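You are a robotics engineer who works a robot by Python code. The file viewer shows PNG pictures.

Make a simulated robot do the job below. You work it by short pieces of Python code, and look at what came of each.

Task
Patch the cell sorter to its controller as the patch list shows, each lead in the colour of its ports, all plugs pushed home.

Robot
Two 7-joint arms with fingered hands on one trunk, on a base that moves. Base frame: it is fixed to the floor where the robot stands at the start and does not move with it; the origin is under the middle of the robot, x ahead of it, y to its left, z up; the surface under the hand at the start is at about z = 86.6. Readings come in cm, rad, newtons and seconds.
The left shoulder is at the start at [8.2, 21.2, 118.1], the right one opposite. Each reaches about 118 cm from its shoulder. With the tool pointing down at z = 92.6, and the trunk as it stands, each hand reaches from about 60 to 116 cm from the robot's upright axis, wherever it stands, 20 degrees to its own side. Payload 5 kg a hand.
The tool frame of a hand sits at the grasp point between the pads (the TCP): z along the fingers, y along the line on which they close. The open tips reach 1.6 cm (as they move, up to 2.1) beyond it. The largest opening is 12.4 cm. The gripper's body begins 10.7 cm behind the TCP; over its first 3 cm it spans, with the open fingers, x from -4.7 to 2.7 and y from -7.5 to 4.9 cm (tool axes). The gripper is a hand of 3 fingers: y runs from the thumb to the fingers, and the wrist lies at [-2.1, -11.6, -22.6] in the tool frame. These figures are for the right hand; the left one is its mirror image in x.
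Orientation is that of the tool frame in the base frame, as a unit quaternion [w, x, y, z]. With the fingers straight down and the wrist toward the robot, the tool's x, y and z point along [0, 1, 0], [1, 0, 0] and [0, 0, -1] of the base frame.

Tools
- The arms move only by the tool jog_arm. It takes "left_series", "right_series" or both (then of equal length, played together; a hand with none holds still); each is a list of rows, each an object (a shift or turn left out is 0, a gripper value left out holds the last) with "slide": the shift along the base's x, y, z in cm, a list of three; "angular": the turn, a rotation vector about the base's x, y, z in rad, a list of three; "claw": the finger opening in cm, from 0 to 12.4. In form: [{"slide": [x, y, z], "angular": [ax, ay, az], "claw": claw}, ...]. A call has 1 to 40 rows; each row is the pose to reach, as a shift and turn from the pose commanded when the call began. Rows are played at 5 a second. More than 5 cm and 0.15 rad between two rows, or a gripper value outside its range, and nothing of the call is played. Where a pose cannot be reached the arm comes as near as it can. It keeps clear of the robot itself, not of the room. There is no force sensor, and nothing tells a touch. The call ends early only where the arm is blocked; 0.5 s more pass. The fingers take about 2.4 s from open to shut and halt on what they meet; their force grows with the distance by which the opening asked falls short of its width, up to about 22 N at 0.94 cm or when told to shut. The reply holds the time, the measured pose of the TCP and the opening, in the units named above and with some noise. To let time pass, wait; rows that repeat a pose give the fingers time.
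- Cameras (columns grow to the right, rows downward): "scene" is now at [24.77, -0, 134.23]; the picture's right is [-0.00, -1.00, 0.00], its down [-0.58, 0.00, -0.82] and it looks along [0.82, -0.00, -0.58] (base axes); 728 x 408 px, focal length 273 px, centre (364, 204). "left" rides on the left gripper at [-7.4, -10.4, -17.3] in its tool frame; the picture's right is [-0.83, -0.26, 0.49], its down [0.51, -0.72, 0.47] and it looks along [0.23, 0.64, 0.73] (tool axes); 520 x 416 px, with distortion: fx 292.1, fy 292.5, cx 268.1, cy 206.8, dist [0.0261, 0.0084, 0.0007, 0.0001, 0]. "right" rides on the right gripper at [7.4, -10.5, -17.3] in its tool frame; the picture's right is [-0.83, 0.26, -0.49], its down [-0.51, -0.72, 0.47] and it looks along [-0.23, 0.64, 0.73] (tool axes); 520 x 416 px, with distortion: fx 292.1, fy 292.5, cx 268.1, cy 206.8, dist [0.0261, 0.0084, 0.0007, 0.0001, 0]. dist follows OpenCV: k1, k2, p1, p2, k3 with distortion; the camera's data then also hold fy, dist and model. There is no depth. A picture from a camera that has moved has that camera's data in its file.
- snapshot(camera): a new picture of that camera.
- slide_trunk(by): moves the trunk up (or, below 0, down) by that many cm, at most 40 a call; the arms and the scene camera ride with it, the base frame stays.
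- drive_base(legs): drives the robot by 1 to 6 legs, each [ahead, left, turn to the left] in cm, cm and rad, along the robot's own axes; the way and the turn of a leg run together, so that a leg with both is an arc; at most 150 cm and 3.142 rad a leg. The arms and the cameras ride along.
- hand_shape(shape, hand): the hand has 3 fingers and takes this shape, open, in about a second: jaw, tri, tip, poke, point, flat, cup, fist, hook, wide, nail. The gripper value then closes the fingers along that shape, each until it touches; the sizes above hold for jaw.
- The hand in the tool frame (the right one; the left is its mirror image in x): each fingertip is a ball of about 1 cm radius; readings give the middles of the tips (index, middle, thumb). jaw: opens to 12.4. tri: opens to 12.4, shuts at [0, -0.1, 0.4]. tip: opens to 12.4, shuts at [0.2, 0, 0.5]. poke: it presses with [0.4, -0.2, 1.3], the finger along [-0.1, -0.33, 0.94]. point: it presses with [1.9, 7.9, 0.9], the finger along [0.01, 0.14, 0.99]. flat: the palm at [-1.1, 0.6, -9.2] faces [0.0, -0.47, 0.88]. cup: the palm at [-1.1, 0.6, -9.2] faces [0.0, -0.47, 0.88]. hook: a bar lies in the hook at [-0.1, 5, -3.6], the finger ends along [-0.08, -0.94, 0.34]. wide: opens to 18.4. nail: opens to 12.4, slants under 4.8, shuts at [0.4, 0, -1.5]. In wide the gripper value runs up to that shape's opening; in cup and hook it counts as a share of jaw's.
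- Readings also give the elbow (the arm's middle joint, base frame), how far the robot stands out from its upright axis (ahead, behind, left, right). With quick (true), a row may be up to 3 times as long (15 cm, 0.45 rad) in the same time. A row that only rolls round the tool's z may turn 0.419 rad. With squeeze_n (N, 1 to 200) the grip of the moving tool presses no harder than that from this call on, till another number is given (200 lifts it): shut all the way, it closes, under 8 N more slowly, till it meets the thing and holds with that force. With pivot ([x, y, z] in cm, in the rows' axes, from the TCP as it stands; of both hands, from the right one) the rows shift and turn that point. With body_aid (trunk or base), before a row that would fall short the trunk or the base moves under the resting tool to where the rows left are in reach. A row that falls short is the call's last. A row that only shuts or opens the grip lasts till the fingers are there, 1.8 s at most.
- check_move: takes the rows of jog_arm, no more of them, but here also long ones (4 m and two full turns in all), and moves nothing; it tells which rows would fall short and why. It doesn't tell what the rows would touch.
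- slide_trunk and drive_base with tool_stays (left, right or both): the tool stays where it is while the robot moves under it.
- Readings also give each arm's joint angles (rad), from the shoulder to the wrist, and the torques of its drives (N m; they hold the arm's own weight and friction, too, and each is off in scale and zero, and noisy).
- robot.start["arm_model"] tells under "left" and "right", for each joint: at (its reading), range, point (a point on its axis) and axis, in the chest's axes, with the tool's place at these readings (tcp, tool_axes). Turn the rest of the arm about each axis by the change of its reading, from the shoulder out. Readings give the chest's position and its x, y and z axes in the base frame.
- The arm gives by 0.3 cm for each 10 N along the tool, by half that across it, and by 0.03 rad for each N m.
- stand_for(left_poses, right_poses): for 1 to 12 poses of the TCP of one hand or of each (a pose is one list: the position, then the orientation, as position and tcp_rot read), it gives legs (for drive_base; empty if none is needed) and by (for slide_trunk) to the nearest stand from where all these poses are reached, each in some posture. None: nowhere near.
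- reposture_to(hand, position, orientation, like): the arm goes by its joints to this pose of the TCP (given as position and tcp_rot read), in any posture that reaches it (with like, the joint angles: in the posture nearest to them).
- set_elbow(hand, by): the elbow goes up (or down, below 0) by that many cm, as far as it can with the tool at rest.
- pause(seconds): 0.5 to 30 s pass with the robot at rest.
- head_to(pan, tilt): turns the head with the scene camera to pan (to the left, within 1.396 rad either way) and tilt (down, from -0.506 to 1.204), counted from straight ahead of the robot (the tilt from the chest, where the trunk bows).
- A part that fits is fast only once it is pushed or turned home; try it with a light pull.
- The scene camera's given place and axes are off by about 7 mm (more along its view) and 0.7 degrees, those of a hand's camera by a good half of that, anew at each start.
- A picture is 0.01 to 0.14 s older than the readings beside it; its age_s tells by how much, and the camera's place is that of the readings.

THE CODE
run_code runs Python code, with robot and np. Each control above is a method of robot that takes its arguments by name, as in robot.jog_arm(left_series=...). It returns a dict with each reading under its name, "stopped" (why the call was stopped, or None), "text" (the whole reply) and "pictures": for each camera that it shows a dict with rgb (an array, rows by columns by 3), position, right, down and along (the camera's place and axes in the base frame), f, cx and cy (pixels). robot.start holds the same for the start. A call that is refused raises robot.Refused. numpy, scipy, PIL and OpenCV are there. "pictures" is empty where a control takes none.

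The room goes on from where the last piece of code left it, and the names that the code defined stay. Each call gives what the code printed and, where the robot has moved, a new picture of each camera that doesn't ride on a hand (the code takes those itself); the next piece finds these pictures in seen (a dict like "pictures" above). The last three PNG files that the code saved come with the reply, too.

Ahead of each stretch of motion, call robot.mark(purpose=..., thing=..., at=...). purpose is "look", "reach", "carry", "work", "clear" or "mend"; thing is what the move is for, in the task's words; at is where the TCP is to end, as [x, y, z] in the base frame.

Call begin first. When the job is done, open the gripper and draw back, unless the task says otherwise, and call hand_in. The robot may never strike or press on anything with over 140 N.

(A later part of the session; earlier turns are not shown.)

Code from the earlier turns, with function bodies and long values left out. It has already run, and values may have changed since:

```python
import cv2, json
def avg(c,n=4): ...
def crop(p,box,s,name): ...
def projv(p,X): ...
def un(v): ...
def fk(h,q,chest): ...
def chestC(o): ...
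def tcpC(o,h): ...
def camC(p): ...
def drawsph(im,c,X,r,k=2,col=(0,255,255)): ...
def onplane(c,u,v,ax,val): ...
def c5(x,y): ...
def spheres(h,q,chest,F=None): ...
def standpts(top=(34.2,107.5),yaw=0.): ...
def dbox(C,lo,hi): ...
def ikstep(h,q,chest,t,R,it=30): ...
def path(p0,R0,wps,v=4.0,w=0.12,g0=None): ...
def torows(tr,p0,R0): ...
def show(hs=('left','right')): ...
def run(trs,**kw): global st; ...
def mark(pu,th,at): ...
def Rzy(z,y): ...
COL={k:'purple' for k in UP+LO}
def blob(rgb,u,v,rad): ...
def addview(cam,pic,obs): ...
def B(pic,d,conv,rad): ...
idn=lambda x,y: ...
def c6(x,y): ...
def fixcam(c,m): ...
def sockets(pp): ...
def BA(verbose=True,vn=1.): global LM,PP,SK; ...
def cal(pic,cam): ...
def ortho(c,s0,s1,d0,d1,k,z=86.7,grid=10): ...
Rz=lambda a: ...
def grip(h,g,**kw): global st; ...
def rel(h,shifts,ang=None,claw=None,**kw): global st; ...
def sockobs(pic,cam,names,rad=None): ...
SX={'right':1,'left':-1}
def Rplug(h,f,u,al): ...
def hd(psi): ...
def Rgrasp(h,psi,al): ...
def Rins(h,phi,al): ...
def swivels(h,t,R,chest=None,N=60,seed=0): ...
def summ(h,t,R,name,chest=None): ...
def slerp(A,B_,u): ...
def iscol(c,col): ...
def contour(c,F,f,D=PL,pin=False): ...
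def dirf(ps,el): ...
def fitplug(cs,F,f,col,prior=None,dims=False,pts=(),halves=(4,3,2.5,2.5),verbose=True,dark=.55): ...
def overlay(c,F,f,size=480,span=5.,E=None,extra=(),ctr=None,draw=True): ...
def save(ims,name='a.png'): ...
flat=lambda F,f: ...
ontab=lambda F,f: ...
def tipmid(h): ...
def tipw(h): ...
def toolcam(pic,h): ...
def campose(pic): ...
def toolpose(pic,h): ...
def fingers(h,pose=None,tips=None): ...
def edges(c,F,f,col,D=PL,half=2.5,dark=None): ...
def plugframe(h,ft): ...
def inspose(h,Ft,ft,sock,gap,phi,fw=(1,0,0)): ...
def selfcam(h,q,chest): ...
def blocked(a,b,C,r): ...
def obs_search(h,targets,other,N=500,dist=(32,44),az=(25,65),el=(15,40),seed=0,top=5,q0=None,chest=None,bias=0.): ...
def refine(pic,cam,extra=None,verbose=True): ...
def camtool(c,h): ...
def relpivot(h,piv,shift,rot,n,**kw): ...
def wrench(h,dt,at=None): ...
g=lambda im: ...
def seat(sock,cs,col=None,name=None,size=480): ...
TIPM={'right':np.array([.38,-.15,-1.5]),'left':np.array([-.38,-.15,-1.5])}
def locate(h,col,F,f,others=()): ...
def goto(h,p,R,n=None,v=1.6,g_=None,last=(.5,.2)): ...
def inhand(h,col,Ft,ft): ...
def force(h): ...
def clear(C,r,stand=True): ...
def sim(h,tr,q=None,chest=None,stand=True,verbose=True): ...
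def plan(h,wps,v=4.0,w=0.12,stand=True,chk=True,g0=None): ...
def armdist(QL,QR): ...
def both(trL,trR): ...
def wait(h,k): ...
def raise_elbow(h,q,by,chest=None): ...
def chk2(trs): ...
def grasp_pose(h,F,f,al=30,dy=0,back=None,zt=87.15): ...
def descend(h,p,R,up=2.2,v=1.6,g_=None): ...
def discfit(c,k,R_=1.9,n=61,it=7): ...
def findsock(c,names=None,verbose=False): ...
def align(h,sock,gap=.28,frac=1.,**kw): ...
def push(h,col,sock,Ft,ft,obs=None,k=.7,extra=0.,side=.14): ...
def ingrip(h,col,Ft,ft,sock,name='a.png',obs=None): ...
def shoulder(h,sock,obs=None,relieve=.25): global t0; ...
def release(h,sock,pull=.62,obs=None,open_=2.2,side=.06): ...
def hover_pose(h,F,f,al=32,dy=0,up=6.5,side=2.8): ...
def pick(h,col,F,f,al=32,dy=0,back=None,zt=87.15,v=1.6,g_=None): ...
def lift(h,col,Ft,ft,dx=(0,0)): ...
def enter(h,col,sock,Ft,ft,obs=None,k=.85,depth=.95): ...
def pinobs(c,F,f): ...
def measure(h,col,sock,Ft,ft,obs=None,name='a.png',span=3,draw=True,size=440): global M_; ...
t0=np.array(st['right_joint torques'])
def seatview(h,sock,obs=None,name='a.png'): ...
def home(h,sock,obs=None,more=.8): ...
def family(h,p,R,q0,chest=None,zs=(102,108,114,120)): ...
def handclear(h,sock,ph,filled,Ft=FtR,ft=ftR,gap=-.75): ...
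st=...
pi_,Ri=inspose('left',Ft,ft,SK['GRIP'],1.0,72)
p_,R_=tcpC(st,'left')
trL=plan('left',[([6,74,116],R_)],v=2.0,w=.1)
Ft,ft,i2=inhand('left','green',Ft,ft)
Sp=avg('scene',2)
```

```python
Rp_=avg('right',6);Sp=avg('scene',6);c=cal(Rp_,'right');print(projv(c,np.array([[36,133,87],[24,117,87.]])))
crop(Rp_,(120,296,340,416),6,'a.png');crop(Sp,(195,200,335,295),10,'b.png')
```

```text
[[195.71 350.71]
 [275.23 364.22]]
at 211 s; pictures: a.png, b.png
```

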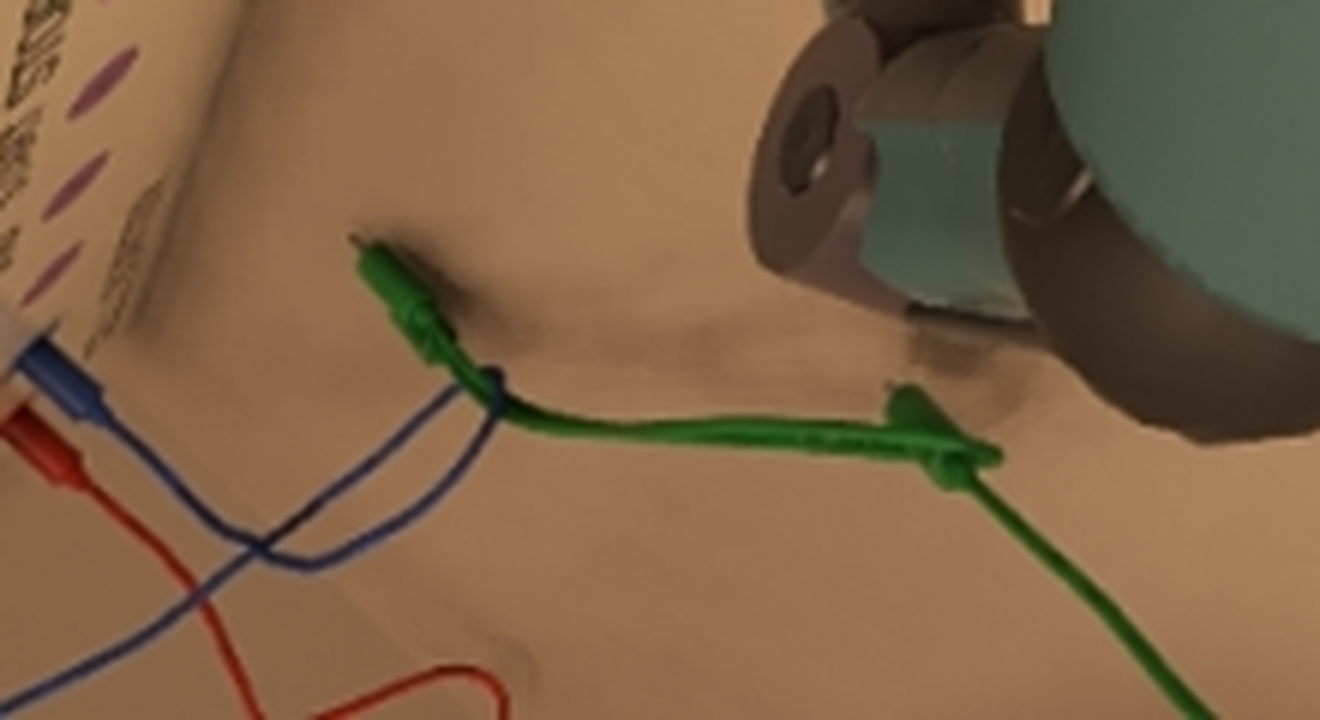

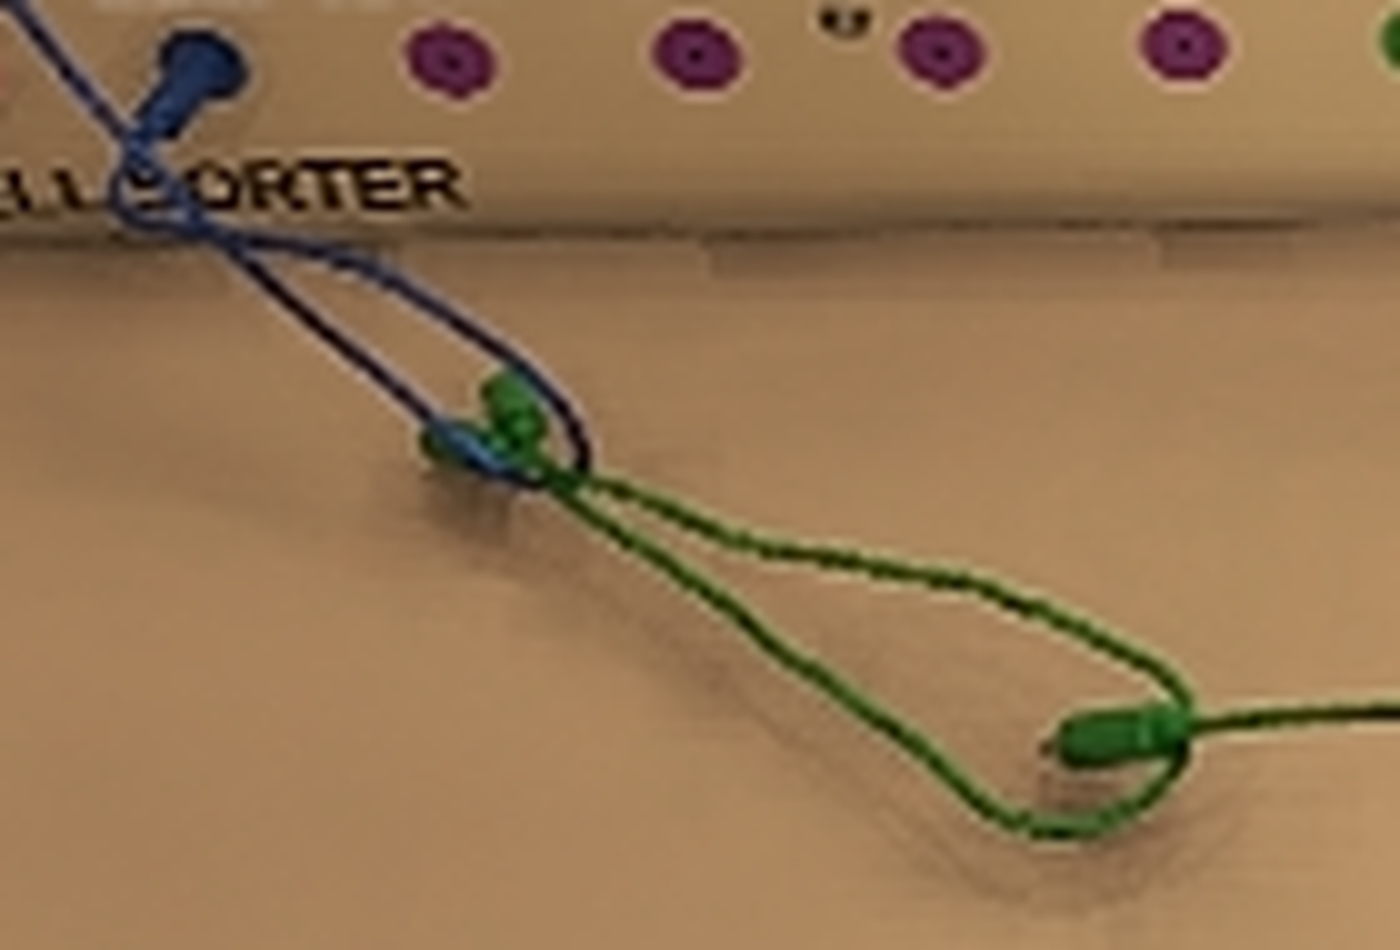

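```python
p_,R_=tcpC(st,'left')
trL=plan('left',[([-2,72,109],R_),([-10,68.5,104],R_)],v=1.8,w=.1);both(trL,wait('right',1))
run({'left':trL})
Ft,ft,i2=inhand('left','green',Ft,ft)
Rp_=avg('right',3);Sp=avg('scene',3)
crop(Rp_,(120,296,400,416),5,'a.png');crop(Sp,(195,200,395,320),7,'b.png')
```

```text
left rows 12 err 0.000 lim 0.04 q [ 1.97  0.08 -1.49  2.34  0.73 -1.32  2.96] elbow [ 11. 125. 111.] {}
  check: every row is in reach
arms (8.7, 0, 'iDIP', 'w1')
left miss [ 0.09 -0.17  0.08] rot [-0.15 -0.04  0.11]
left p [ -9.91  68.33 104.08] z [-0.27 -0.88 -0.4 ] x [-0.46  0.48 -0.75] gap 0.53 q [ 1.78  0.06 -1.39  2.33  0.69 -1.44  2.81] elb [  9.4  123.62 103.19]
in hand [-1.94 -0.45  0.3 ] [-0.77 -0.07  0.63] back 2.36 n 26 gap 0.53
at 215 s; pictures: scene, a.png, b.png
```

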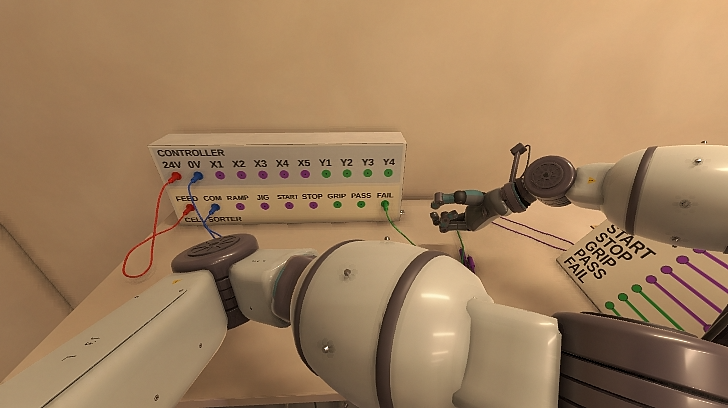

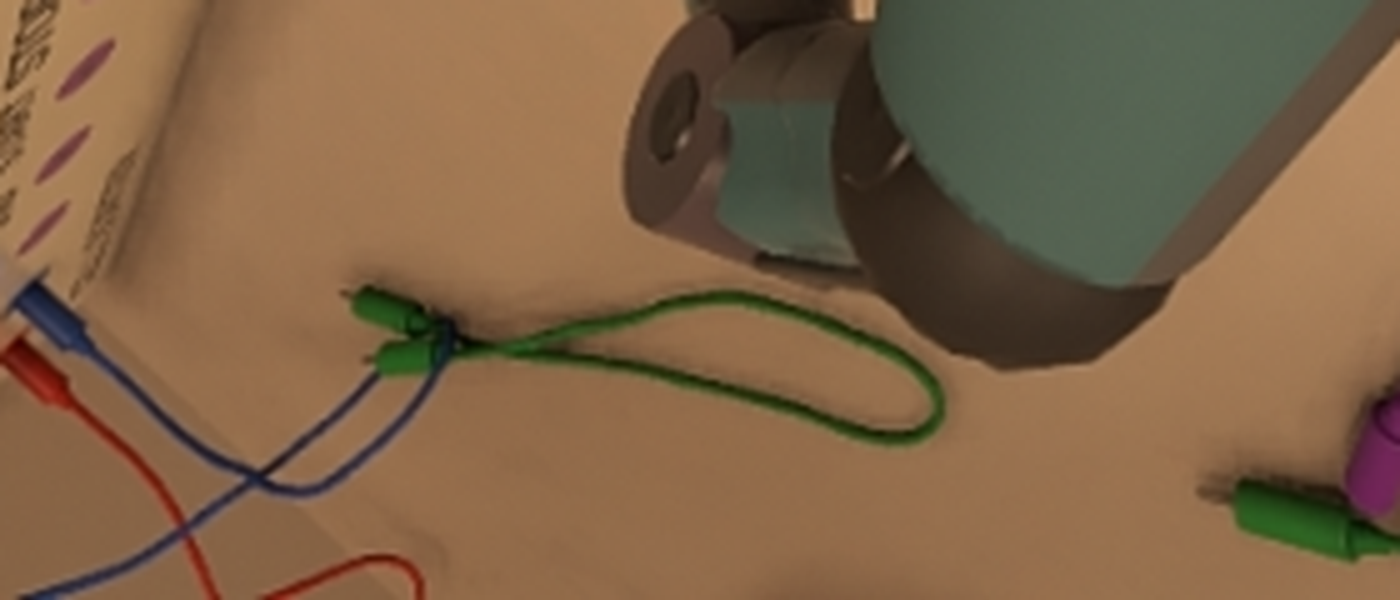

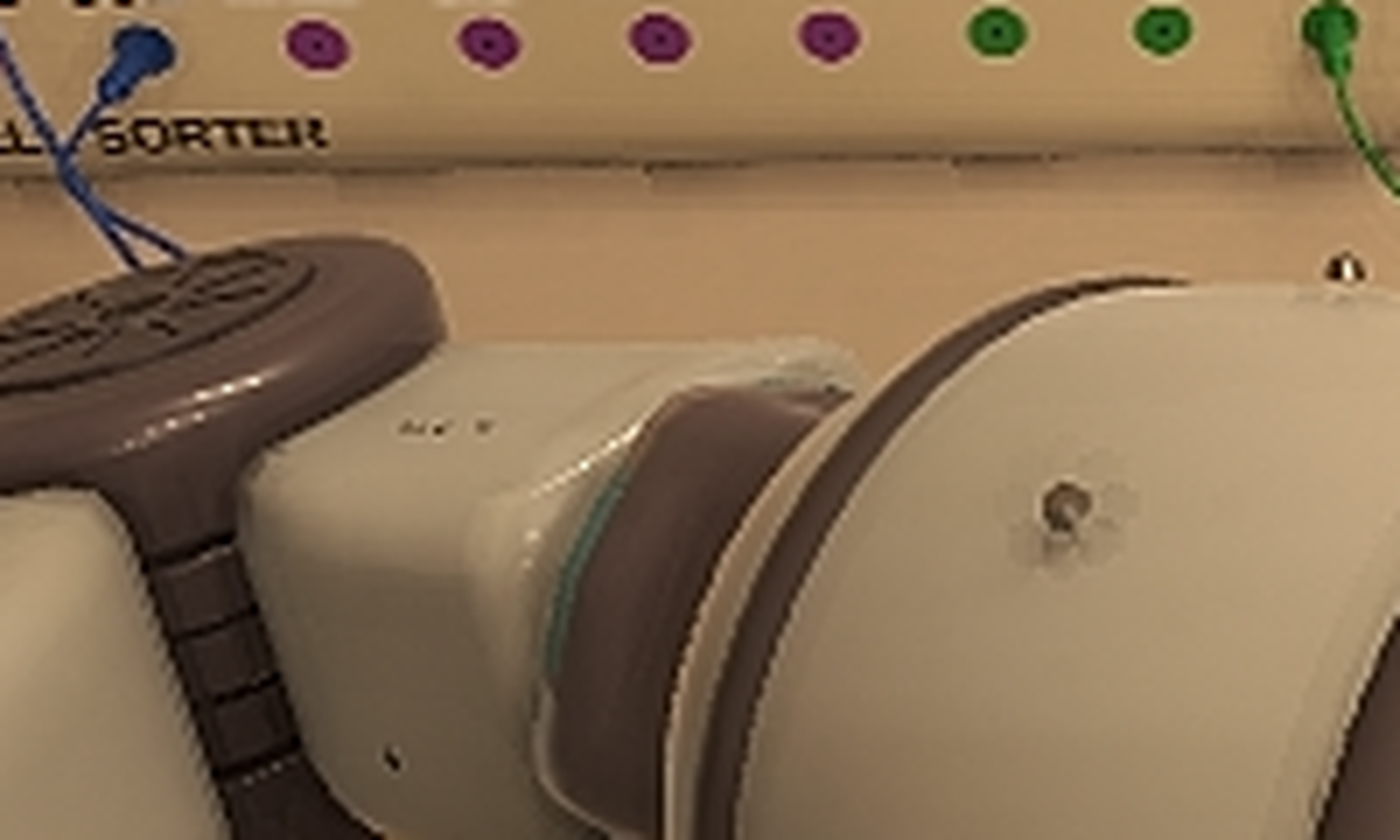

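```python
p_,R_=tcpC(st,'left');pi_,Ri=inspose('left',Ft,ft,SK['GRIP'],1.0,72)
trL=plan('left',[([1,84,114],slerp(R_,Ri,.05)),([17,106,115],slerp(R_,Ri,.4)),([32,109,100],slerp(R_,Ri,.9)),(pi_-[3,0,-.2],Ri),(pi_,Ri)],v=3.3,w=.1);both(trL,wait('right',1))
print(family('left',pi_,Ri,[1.7,.6,-1,1.5,1.3,-1,2.8],zs=(96,100,106,112)))
```

```text
left rows 28 err 0.000 lim 0.02 q [ 1.35  0.48 -0.63  1.71  0.85 -1.41  2.96] elbow [ -2. 145.  90.] {'table': (-2.6, 26, 'elb'), 'panel': (3.9, 27, 'tIP')}
  check: every row is in reach
arms (11.7, 0, 'tIP', 'ua1')
z96 q5 0.97 q6 -1.26 q7 3.08 | z100 q5 1.04 q6 -1.16 q7 3.15 | z106 q5 1.13 q6 -1.02 q7 3.23 | z112 q5 1.21 q6 -0.88 q7 3.30
at 215 s; pictures: scene
```

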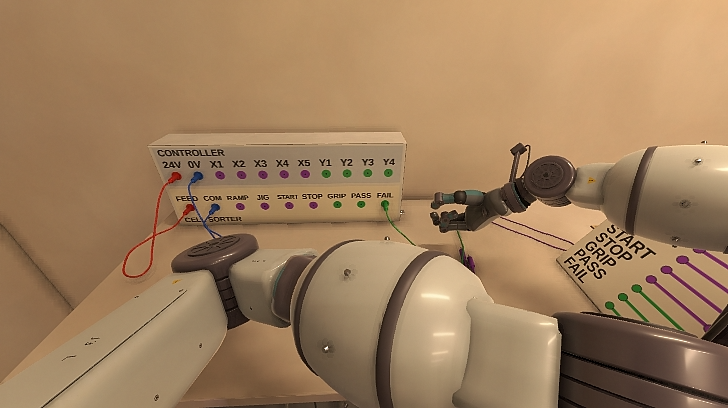

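```python
ch=chestC(st)
for al_ in(27,33,39):
  ftx=un([-np.cos(np.radians(al_)),-.07,np.sin(np.radians(al_))])
  for dx,dy in((0,0),(0,-12),(-8,-12)):
    s_=''
    for ph in(0,15,30,50,72):
        p,R=inspose('left',Ft,ftx,SK['GRIP'],-.8,ph);s_+=' [%d %s]'%(ph,family('left',p,R,[1.7,.6,-1,1.5,1.3,-1,2.8],(ch[0]+[dx,dy,0],ch[1]),zs=(103,)).replace('q5','').replace('q6','').replace('q7',''))
    print(al_,dx,dy,s_)
```

```text
27 0 0  [0 z112  0.77  -1.99  2.75] [15 z103  0.58  -1.99  2.65] [30 z103  0.77  -1.83  2.74] [50 z103  1.04  -1.53  2.82] [72 z103  1.34  -1.14  2.81]
27 0 -12  [0 z109  0.64  -1.99  2.62] [15 z103  0.61  -1.94  2.56] [30 z103  0.82  -1.77  2.64] [50 z103  1.09  -1.51  2.68] [72 z103  1.43  -1.18  2.62]
27 -8 -12  [0 z103  0.27  -1.93  2.31] [15 z103  0.48  -1.84  2.39] [30 z103  0.70  -1.72  2.46] [50 z103  1.03  -1.50  2.51] [72 z103  1.43  -1.22  2.46]
33 0 0  [0 z110  0.65  -1.99  2.81] [15 z103  0.54  -1.95  2.75] [30 z103  0.73  -1.78  2.86] [50 z103  0.96  -1.49  2.95] [72 z103  1.23  -1.10  2.97]
33 0 -12  [0 z106  0.49  -1.99  2.64] [15 z103  0.58  -1.89  2.67] [30 z103  0.76  -1.73  2.74] [50 z103  1.02  -1.46  2.80] [72 z103  1.34  -1.12  2.77]
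33 -8 -12  [0 z103  0.28  -1.88  2.43] [15 z103  0.48  -1.79  2.51] [30 z103  0.69  -1.66  2.58] [50 z103  0.98  -1.44  2.64] [72 z103  1.36  -1.15  2.61]
39 0 0  [0 z108  0.53  -1.99  2.85] [15 z103  0.50  -1.92  2.85] [30 z103  0.67  -1.75  2.96] [50 z103  0.88  -1.47  3.08] [72 z103  1.12  -1.08  3.14]
39 0 -12  [0 z103  0.34  -1.98  2.66] [15 z103  0.52  -1.85  2.77] [30 z103  0.70  -1.69  2.86] [50 z103  0.95  -1.42  2.93] [72 z103  1.24  -1.07  2.94]
39 -8 -12  [0 z103  0.26  -1.84  2.54] [15 z103  0.46  -1.74  2.63] [30 z103  0.65  -1.61  2.71] [50 z103  0.92  -1.38  2.78] [72 z103  1.27  -1.09  2.78]
at 215 s; pictures: none, as the robot has not moved
```

```python
_,Rm=inspose('left',Ft,un([-.9,-.07,.42]),SK['GRIP'],1.0,50)
trL=plan('left',[([1,84,114],slerp(R_,Rm,.05)),([17,106,115],slerp(R_,Rm,.4)),([33,109,97],Rm)],v=3.3,w=.1);both(trL,wait('right',1))
run({'left':trL})
Ft,ft,i2=inhand('left','green',Ft,ft)
save([i2,cv2.resize(avg('right')['rgb'],(600,480))],'b.png')
```

```text
left rows 24 err 0.000 lim 0.02 q [ 1.63  0.63 -0.92  1.9   1.08 -1.73  2.98] elbow [  2. 151. 101.] {}
  check: every row is in reach
arms (11.7, 0, 'tIP', 'ua1')
left miss [0.19 0.14 0.02] rot [0.01 0.1  0.01]
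left p [ 33.19 109.14  97.02] z [ 0.42 -0.67 -0.61] x [-0.9  -0.36 -0.22] gap 0.28 q [ 1.69  0.66 -1.    1.9   1.12 -1.68  3.01] elb [  1.73 151.98 103.48]
in hand [-2.22 -0.46  0.06] [-0.89 -0.08  0.45] back 2.36 n 19 gap 0.28
at 221 s; pictures: scene, b.png
```

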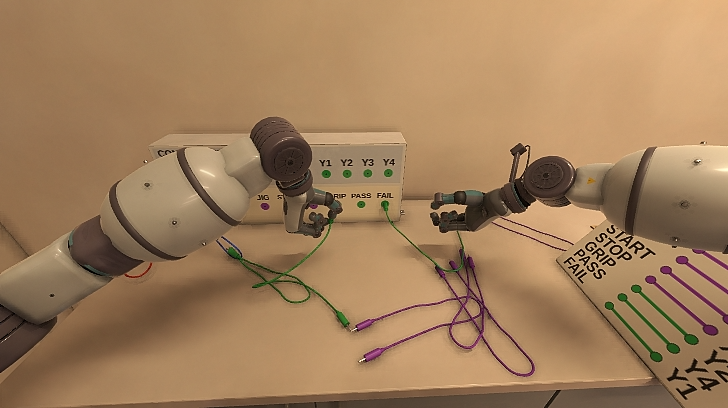

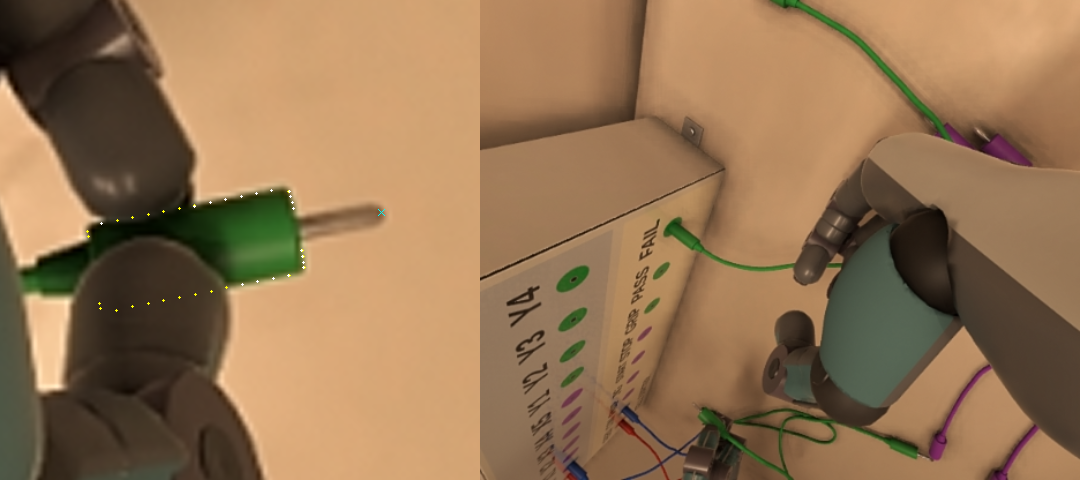

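```python
pi_,Ri=inspose('left',Ft,ft,SK['GRIP'],1.0,50)
trL=plan('left',[(pi_-[3,0,-.3],Ri),(pi_,Ri)],v=2,w=.1)
run({'left':trL})
Ft,ft,i2=inhand('left','green',Ft,ft)
Ft,ft=measure('left','green','GRIP',Ft,ft)
```

```text
left rows 7 err 0.000 lim 0.02 q [ 1.72  0.57 -1.09  1.6   1.07 -1.52  2.88] elbow [  4. 148. 104.] {'table': (3.1, 6, 'iDIP'), 'panel': (3.3, 6, 'cam')}
  check: every row is in reach
left miss [-0.12  0.16 -0.11] rot [ 0.19 -0.09 -0.06]
left p [ 43.33 108.51  91.6 ] z [ 0.45 -0.66 -0.61] x [-0.89 -0.39 -0.24] gap 0.33 q [ 1.69  0.55 -1.04  1.6   1.03 -1.55  2.86] elb [  3.96 147.41 102.51]
in hand [-2.19 -0.46  0.06] [-0.88 -0.08  0.46] back 2.35 n 18 gap 0.33
socks [5, 11] n [18, 24] pin [7, 5] TIP [-1.29 -0.05 -0.3 ] (body only [-1.29 -0.04 -0.24] ) dir [-0.04 -1.15] in tool [-2.13 -0.34  0.24] [-0.88 -0.06  0.46] gap 0.33
at 223 s; pictures: scene, a.png
```

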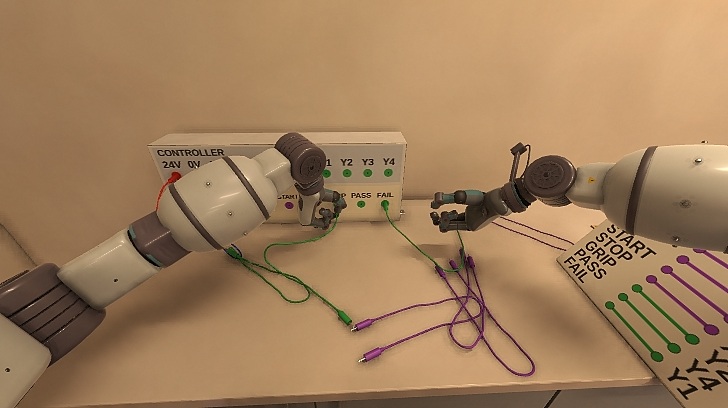

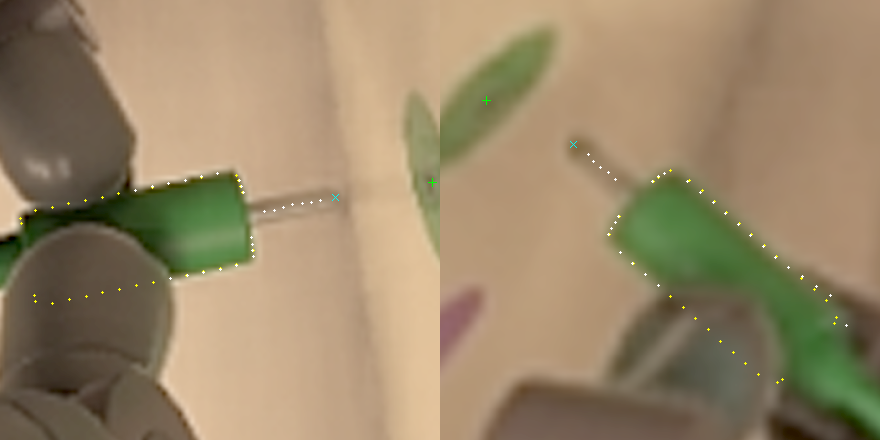

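```python
def shoulder(h,sock,obs=None,pushd=1.15,open_=1.9):
    col=COL[sock];global t0
    mark('work',col+' plug in '+sock+', press home',tcpC(st,h)[0]-[.4,0,0])
    grip(h,open_)
    c=refine(avg(h,2),h,verbose=False);p0,R0=camtool(c,h);tm=p0+R0@(TIPM[h]+[0,0,.2])
    d=SK[sock]-[3.75,0,0]-tm;print('regrip shift',d)
    rel(h,[d*[.6,.4,.4],d],claw=[open_,1.55]);grip(h,0,squeeze_n=20);t0=np.array(st[h+'_joint torques'])
    rel(h,[[x*pushd,-SX[h]*.1*x*x,0] for x in(.28,.56,.82,1)]);F_=force(h);seatview(h,sock,obs,'c.png');return F_
def insert(h,col,sock,Ft,ft,obs=None,frac=.75,tol=.2,sq=14):
    global t0
    mark('work',col+' plug into '+sock,tcpC(st,h)[0]+[(SK[sock]-M_['tip'])[0]+.8,0,0])
    align(h,sock,gap=.38,frac=frac,squeeze_n=sq)
    Ft,ft=measure(h,col,sock,Ft,ft,obs);t0=np.array(st[h+'_joint torques'])
    if np.linalg.norm((M_['tip']-SK[sock])[1:])>tol:
        rel(h,[(SK[sock]-M_['tip'])*[0,.85,.85]]);Ft,ft=measure(h,col,sock,Ft,ft,obs);t0=np.array(st[h+'_joint torques'])
    if np.linalg.norm((M_['tip']-SK[sock])[1:])>tol or min(len(e_) for e_ in fitplug.E)<8: print('HOLD');return Ft,ft,False
    Ft,ft,ok=enter(h,col,sock,Ft,ft,obs)
    if ok: shoulder(h,sock,obs)
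    else: print('NOT ENTERED')
    return Ft,ft,ok
Ft,ft,ok=insert('left','green','GRIP',Ft,ft)
```

```text
moved [ 0.83 -0.13  0.05] asked [0.92 0.04 0.25] rot [-0.01 -0.89  0.11] gap 0.27  
socks [5, 8] n [18, 25] pin [6, 6] TIP [-0.34 -0.1   0.03] (body only [-0.34 -0.08  0.08] ) dir [-0.63  0.73] in tool [-2.12 -0.37  0.27] [-0.88 -0.08  0.46] gap 0.27
moved [ 1.23 -0.09  0.16] asked [ 1.29  0.08 -0.02] rot [-0.06 -0.11  0.15] gap 0.31  
force [1.43 0.75 0.35] j7 0.04
face [-0.56  0.02  0.02] dir [1.66 0.78] back 2.35 n [10, 16] gap 0.31
gap 1.94 [[-0.49, 1.87, -1.51], [1.17, -0.52, -5.79], [-0.3, -2.19, -1.64]] None
regrip shift [-0.99 -0.43 -0.4 ]
moved [-0.91 -0.4  -0.45] asked [-0.99 -0.43 -0.4 ] rot [0. 0. 0.] gap 1.7  
gap 0.65 [[-0.52, 1.09, -1.51], [1.26, -0.53, -6.39], [-0.17, -1.42, -1.74]] None
moved [0.79 0.02 0.04] asked [1.15 0.1  0.  ] rot [-0.03 -0.24  0.16] gap 0.7  
force [12.25 -0.61  0.06] j7 -0.08
at 230 s; pictures: scene, a.png, b.png, c.png
```

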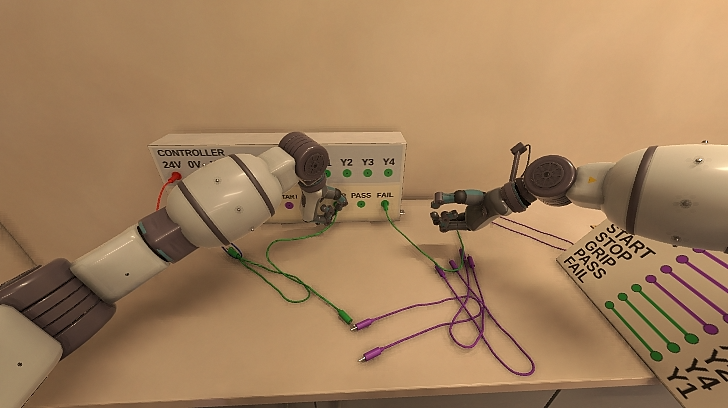

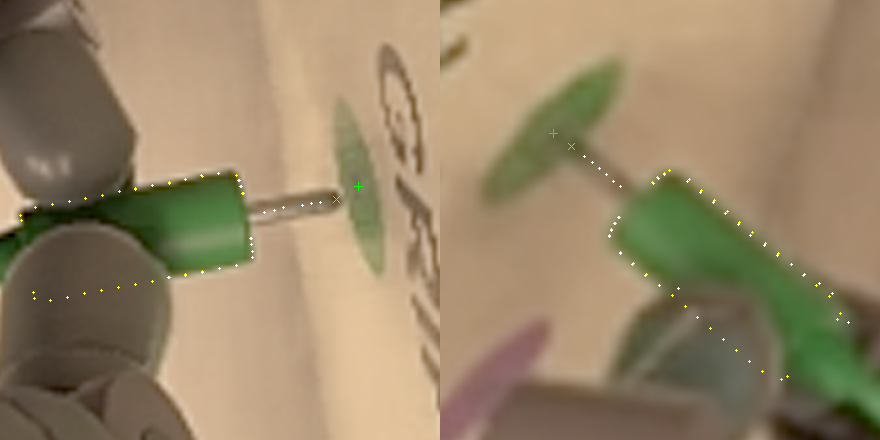

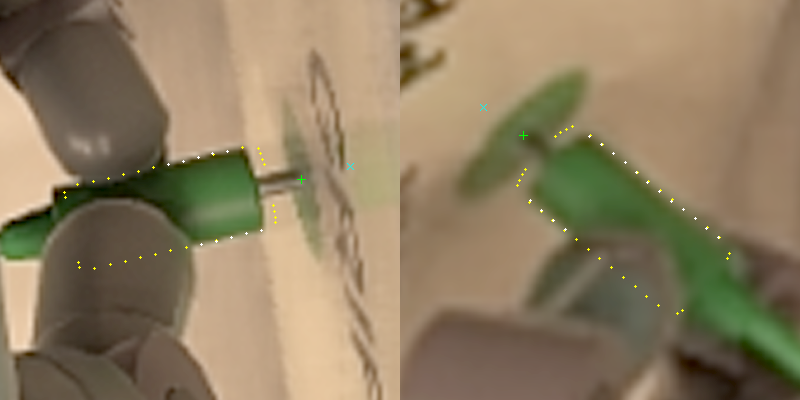

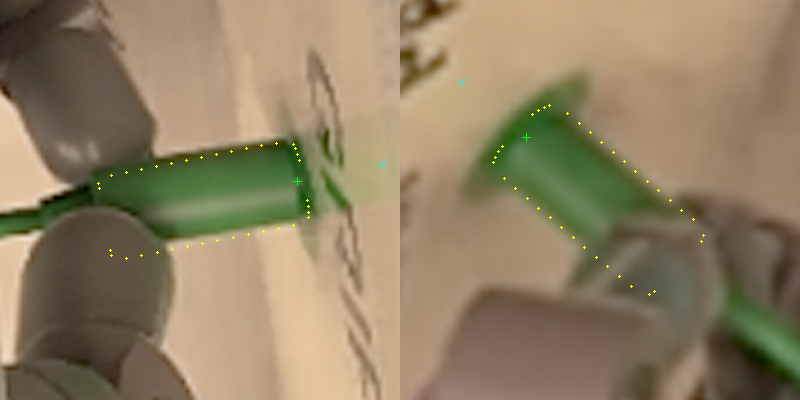

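```python
def enter(h,col,sock,Ft,ft,obs=None,k=.85,depth=1.05):
    gp=(SK[sock]-M_['tip'])[0];d1=gp+depth;lat=(SK[sock]-M_['tip'])*[0,1,1]*k
    rel(h,[lat+[x,0,0] for x in(max(0,gp-.3),gp,gp+depth*.4,gp+depth*.75,d1)]);F1=force(h)
    Ft,ft=ingrip(h,col,Ft-.15*ft,ft,sock,'b.png',obs);return Ft,ft,(-ingrip.face[0]<.8 and F1[0]<9)
ims=release('left','GRIP',pull=.7,side=.05);save(ims,'c.png')
Sp=avg('scene',6);Rp_=avg('right',6)
save(g(ortho(cal(Sp,'scene'),65,145,0,50,17,z=86.7,grid=5)),'a.png');crop(Rp_,(120,296,400,416),5,'b.png')
```

```text
moved [-0.17 -0.06 -0.01] asked [-0.7  -0.05  0.  ] rot [-0.06  0.08 -0.05] gap 0.65  
force [-3.22  0.01 -0.22] j7 -0.03
gap 2.2 [[-0.49, 2.13, -1.45], [1.26, -0.41, -5.74], [-0.24, -2.15, -1.54]] None
GRIP gap -0.13 rear edge pts 2
at 232 s; pictures: scene, c.png, a.png, b.png
```

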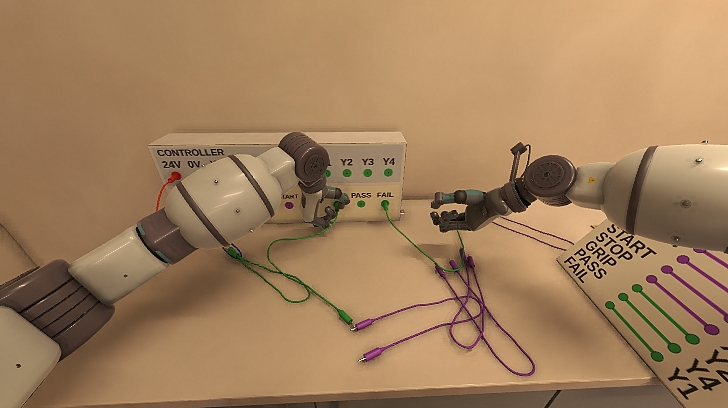

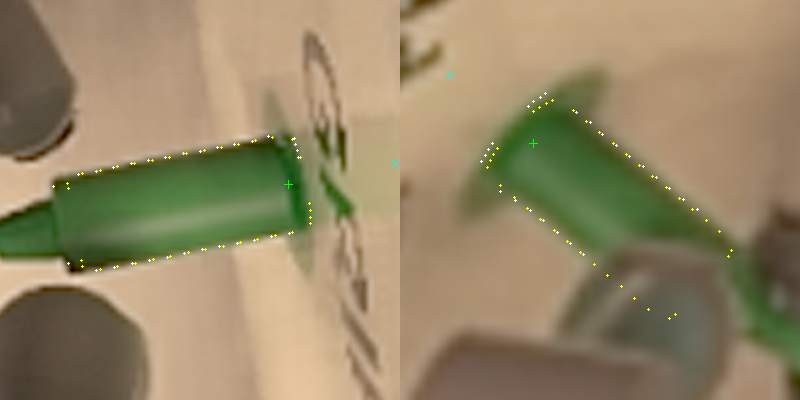

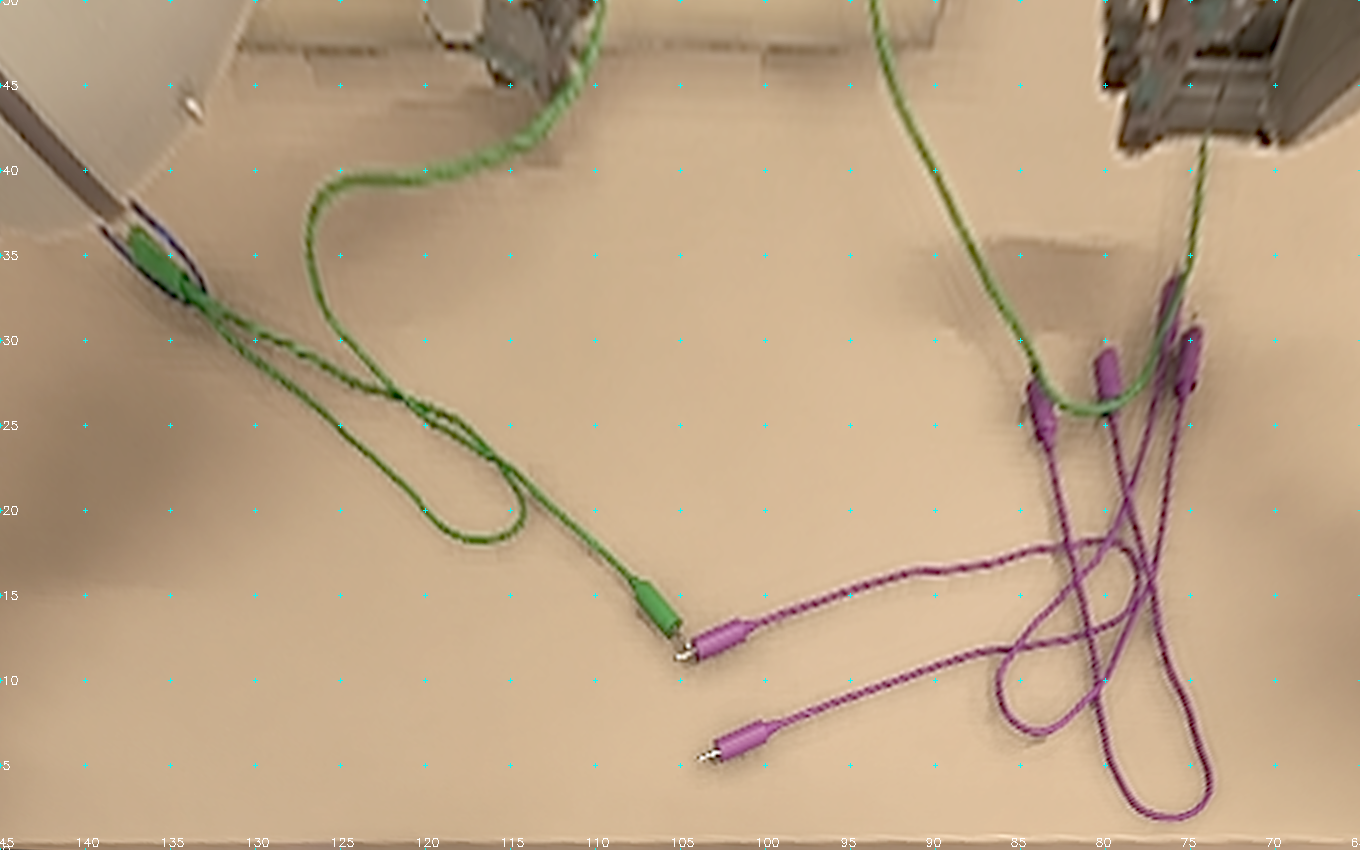

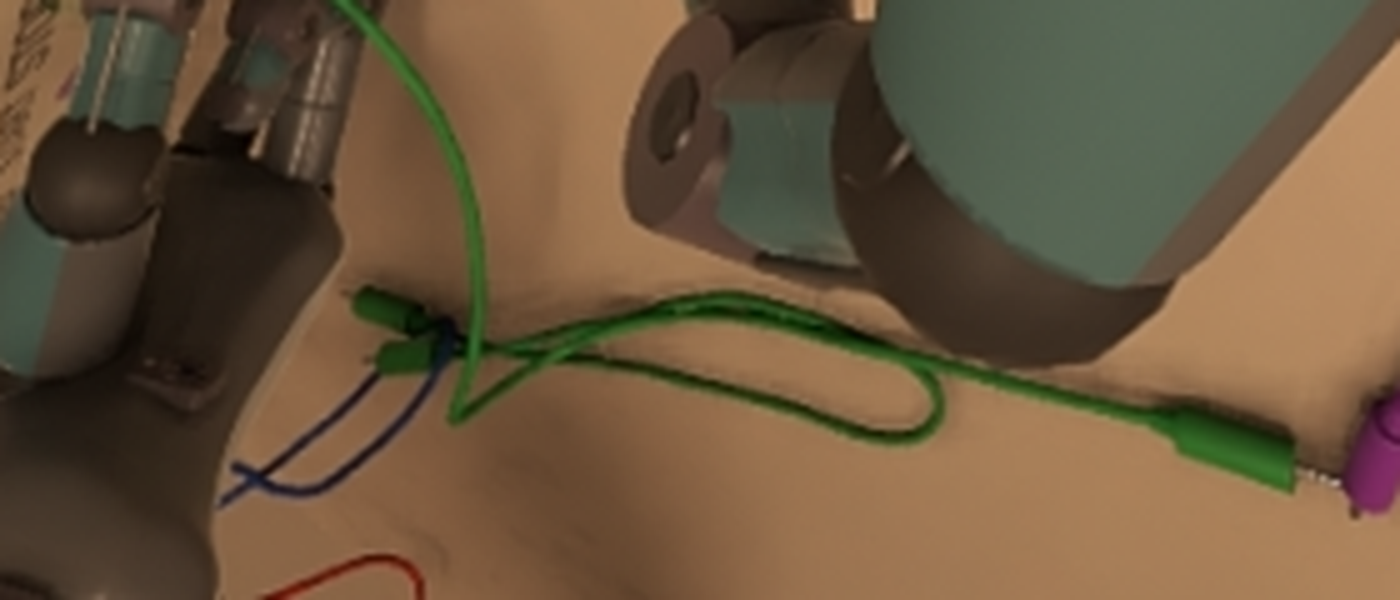

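```python
Rd=Rz(12)@Rzy([0,0,-1],[1,0,0]);bend=np.array([18.2,116.8,87.2]);hov=bend+[0,0,6.5]-Rd@TIPM['right']-2.8*Rd[:,1]
p_,R_=tcpC(st,'left');Rlw=Rins('left',60,10)
trL=plan('left',[(p_-4.5*R_[:,2],R_),([31,122,104],slerp(R_,Rlw,.3)),([20,152,108],Rlw)],chk=False)
p_,R_=tcpC(st,'right')
trR=wait('right',3)+plan('right',[([24,98,101],slerp(R_,Rd,.5)),(hov+[0,-2,1.5],slerp(R_,Rd,.95)),(hov,Rd,2.8)],chk=False,v=3)
both(trL,trR);chk2({'left':trL,'right':trR})
```

```text
left rows 15 err 0.000 lim 0.15 q [ 1.46  1.49 -0.64  1.76  1.91 -1.59  2.04] elbow [-28. 174. 117.] {'table': (3.9, 0, 'iDIP'), 'panel': (3.0, 0, 'tIP'), 'plugs': (2.1, 0, 'mDIP')}
right rows 18 err 0.000 lim 0.31 q [ 2.63  0.23 -2.14  2.14 -2.1   1.02 -1.26] elbow [  4.  75. 140.] {'stand': (4.8, 0, 'elb')}
arms (24.2, 0, 'tIP', 'tIP')
check: every row is in reach
left
at 232 s; pictures: scene
```

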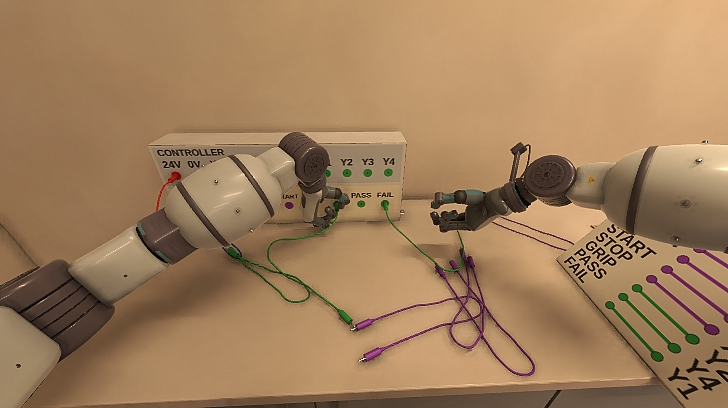

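```python
mark('reach','green lead caught in the blue loop, by its bend',bend)
run({'left':trL,'right':trR})
cR=cal(avg('right',4),'right');cS=cal(avg('scene',4),'scene');cL=cal(avg('left',4),'left')
save([ortho(cR,105,140,10,42,20,z=86.6,grid=5),ortho(cS,105,140,10,42,20,z=86.6,grid=5)],'a.png');save([cL['rgb'],cR['rgb']],'b.png')
```

```text
left miss [-0.05  0.31 -0.25] rot [-0.05 -0.16  0.22]
right miss [-0.21  0.06  0.25] rot [ 0.06  0.34 -0.25]
left p [ 19.95 152.31 107.75] z [ 0.18 -0.85 -0.49] x [-0.98 -0.15 -0.09] gap 2.22 q [ 1.44  1.5  -0.62  1.76  1.91 -1.59  2.03] elb [-27.72 173.55 116.66]
right p [ 15.47 115.94  92.45] z [-0.01  0.   -1.  ] x [-0.2   0.98  0.  ] gap 2.82 q [ 2.58  0.26 -2.09  2.14 -2.1   1.07 -1.31] elb [  4.83  73.16 137.36]
at 237 s; pictures: scene, a.png, b.png
```

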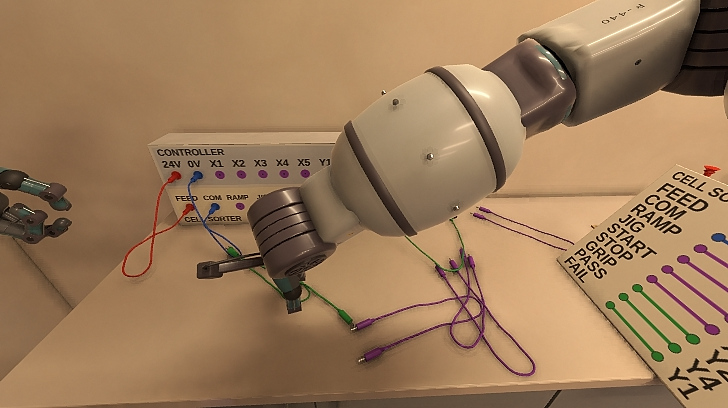

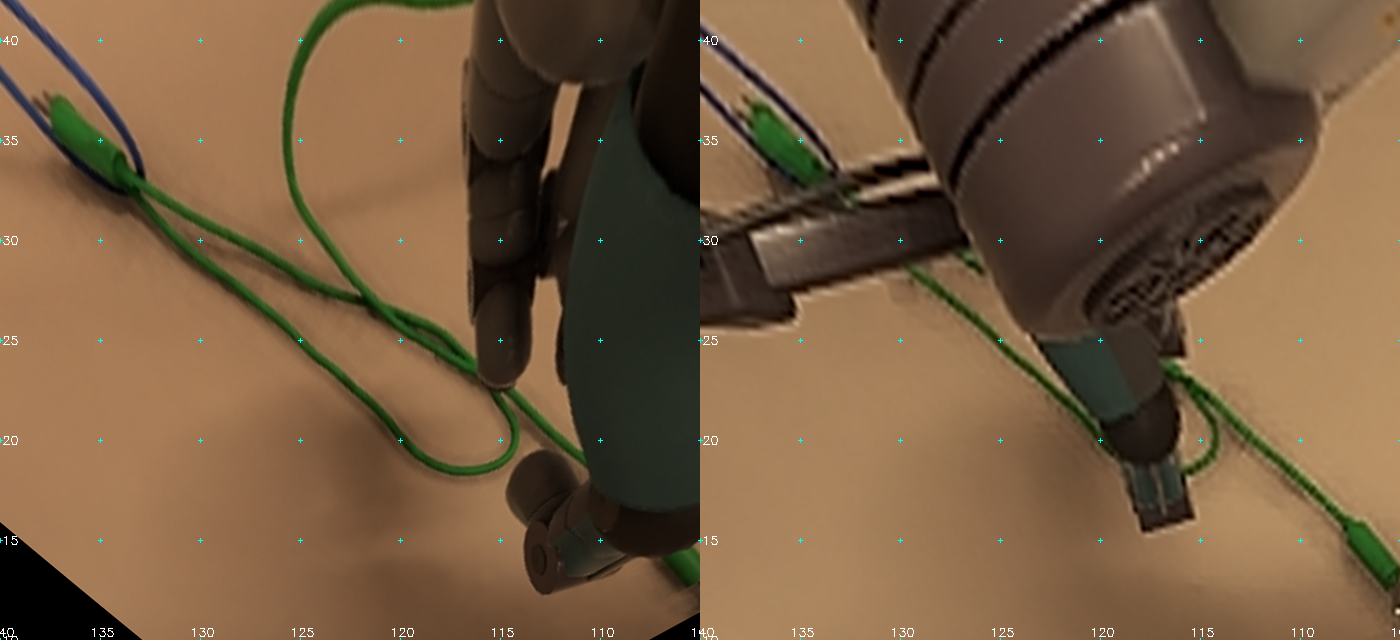

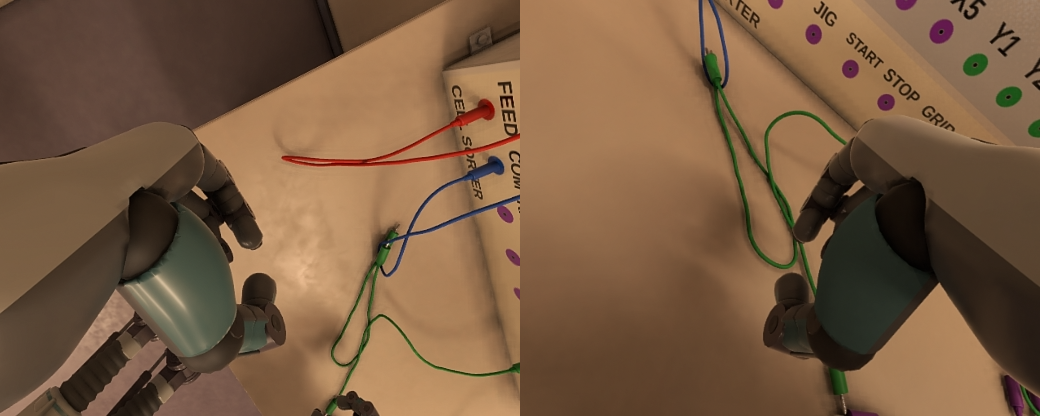

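```python
import inspect
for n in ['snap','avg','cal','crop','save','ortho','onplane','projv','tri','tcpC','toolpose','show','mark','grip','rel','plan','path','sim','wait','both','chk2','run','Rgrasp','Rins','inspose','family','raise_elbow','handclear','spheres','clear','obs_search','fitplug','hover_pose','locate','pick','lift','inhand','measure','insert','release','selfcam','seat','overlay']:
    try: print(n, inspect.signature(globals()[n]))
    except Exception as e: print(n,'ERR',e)
print(bend, TIPM)
cs=cal(avg('scene'),'scene'); cl=cal(avg('left'),'left'); cr=cal(avg('right'),'right')
print(cs.keys())
show(st)
```

```text
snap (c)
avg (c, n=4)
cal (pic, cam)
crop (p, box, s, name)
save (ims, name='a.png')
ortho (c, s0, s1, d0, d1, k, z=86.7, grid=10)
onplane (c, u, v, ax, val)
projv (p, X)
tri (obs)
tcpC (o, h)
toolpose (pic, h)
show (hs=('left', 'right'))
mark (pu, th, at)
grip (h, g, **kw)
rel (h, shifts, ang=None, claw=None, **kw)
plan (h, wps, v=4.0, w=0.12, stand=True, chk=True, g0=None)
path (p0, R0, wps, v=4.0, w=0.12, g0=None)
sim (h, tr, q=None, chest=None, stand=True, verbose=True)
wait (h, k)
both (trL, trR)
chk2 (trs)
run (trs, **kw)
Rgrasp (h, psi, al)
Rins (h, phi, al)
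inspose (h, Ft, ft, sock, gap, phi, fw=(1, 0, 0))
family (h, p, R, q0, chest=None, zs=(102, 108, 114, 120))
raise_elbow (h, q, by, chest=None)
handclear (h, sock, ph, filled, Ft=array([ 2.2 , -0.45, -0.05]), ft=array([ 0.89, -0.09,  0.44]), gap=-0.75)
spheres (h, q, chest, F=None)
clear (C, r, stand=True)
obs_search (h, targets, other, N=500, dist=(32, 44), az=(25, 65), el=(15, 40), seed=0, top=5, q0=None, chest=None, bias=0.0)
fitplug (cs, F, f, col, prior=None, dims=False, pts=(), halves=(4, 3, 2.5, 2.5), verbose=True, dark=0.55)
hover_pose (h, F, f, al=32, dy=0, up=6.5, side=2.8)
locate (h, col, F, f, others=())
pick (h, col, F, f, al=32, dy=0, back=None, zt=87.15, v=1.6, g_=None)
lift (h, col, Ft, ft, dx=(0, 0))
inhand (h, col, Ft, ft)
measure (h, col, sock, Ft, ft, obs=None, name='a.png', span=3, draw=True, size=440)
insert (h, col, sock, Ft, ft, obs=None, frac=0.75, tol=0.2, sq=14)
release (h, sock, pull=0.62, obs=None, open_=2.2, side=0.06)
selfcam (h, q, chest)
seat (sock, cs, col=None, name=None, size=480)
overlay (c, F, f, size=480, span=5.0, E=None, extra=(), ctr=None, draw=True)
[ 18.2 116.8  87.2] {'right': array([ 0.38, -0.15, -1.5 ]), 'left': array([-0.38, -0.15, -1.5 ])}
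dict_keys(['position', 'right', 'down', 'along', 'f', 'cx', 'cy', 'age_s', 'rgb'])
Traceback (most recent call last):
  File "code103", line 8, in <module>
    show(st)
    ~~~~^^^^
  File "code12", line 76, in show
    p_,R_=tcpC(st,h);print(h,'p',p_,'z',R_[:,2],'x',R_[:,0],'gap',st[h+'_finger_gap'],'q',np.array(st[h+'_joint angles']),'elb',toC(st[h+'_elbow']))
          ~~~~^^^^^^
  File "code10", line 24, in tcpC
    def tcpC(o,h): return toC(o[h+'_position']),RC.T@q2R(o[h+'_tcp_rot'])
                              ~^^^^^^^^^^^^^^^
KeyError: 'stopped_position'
at 237 s; pictures: none, as the robot has not moved
```

```python
show()
from PIL import Image
im1=ortho(cs,40,165,-5,55,7)
print(type(im1))
save([im1],'a.png')
save([g(cl['rgb']),g(cr['rgb'])],'b.png')
save([np.array(Image.fromarray(cs['rgb'].astype(np.uint8)).resize((1456,816),Image.LANCZOS))],'c.png')
```

```text
left p [ 19.95 152.31 107.75] z [ 0.18 -0.85 -0.49] x [-0.98 -0.15 -0.09] gap 2.22 q [ 1.44  1.5  -0.62  1.76  1.91 -1.59  2.03] elb [-27.72 173.55 116.66]
right p [ 15.47 115.94  92.45] z [-0.01  0.   -1.  ] x [-0.2   0.98  0.  ] gap 2.82 q [ 2.58  0.26 -2.09  2.14 -2.1   1.07 -1.31] elb [  4.83  73.16 137.36]
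<class 'numpy.ndarray'>
at 237 s; pictures: a.png, b.png, c.png
```

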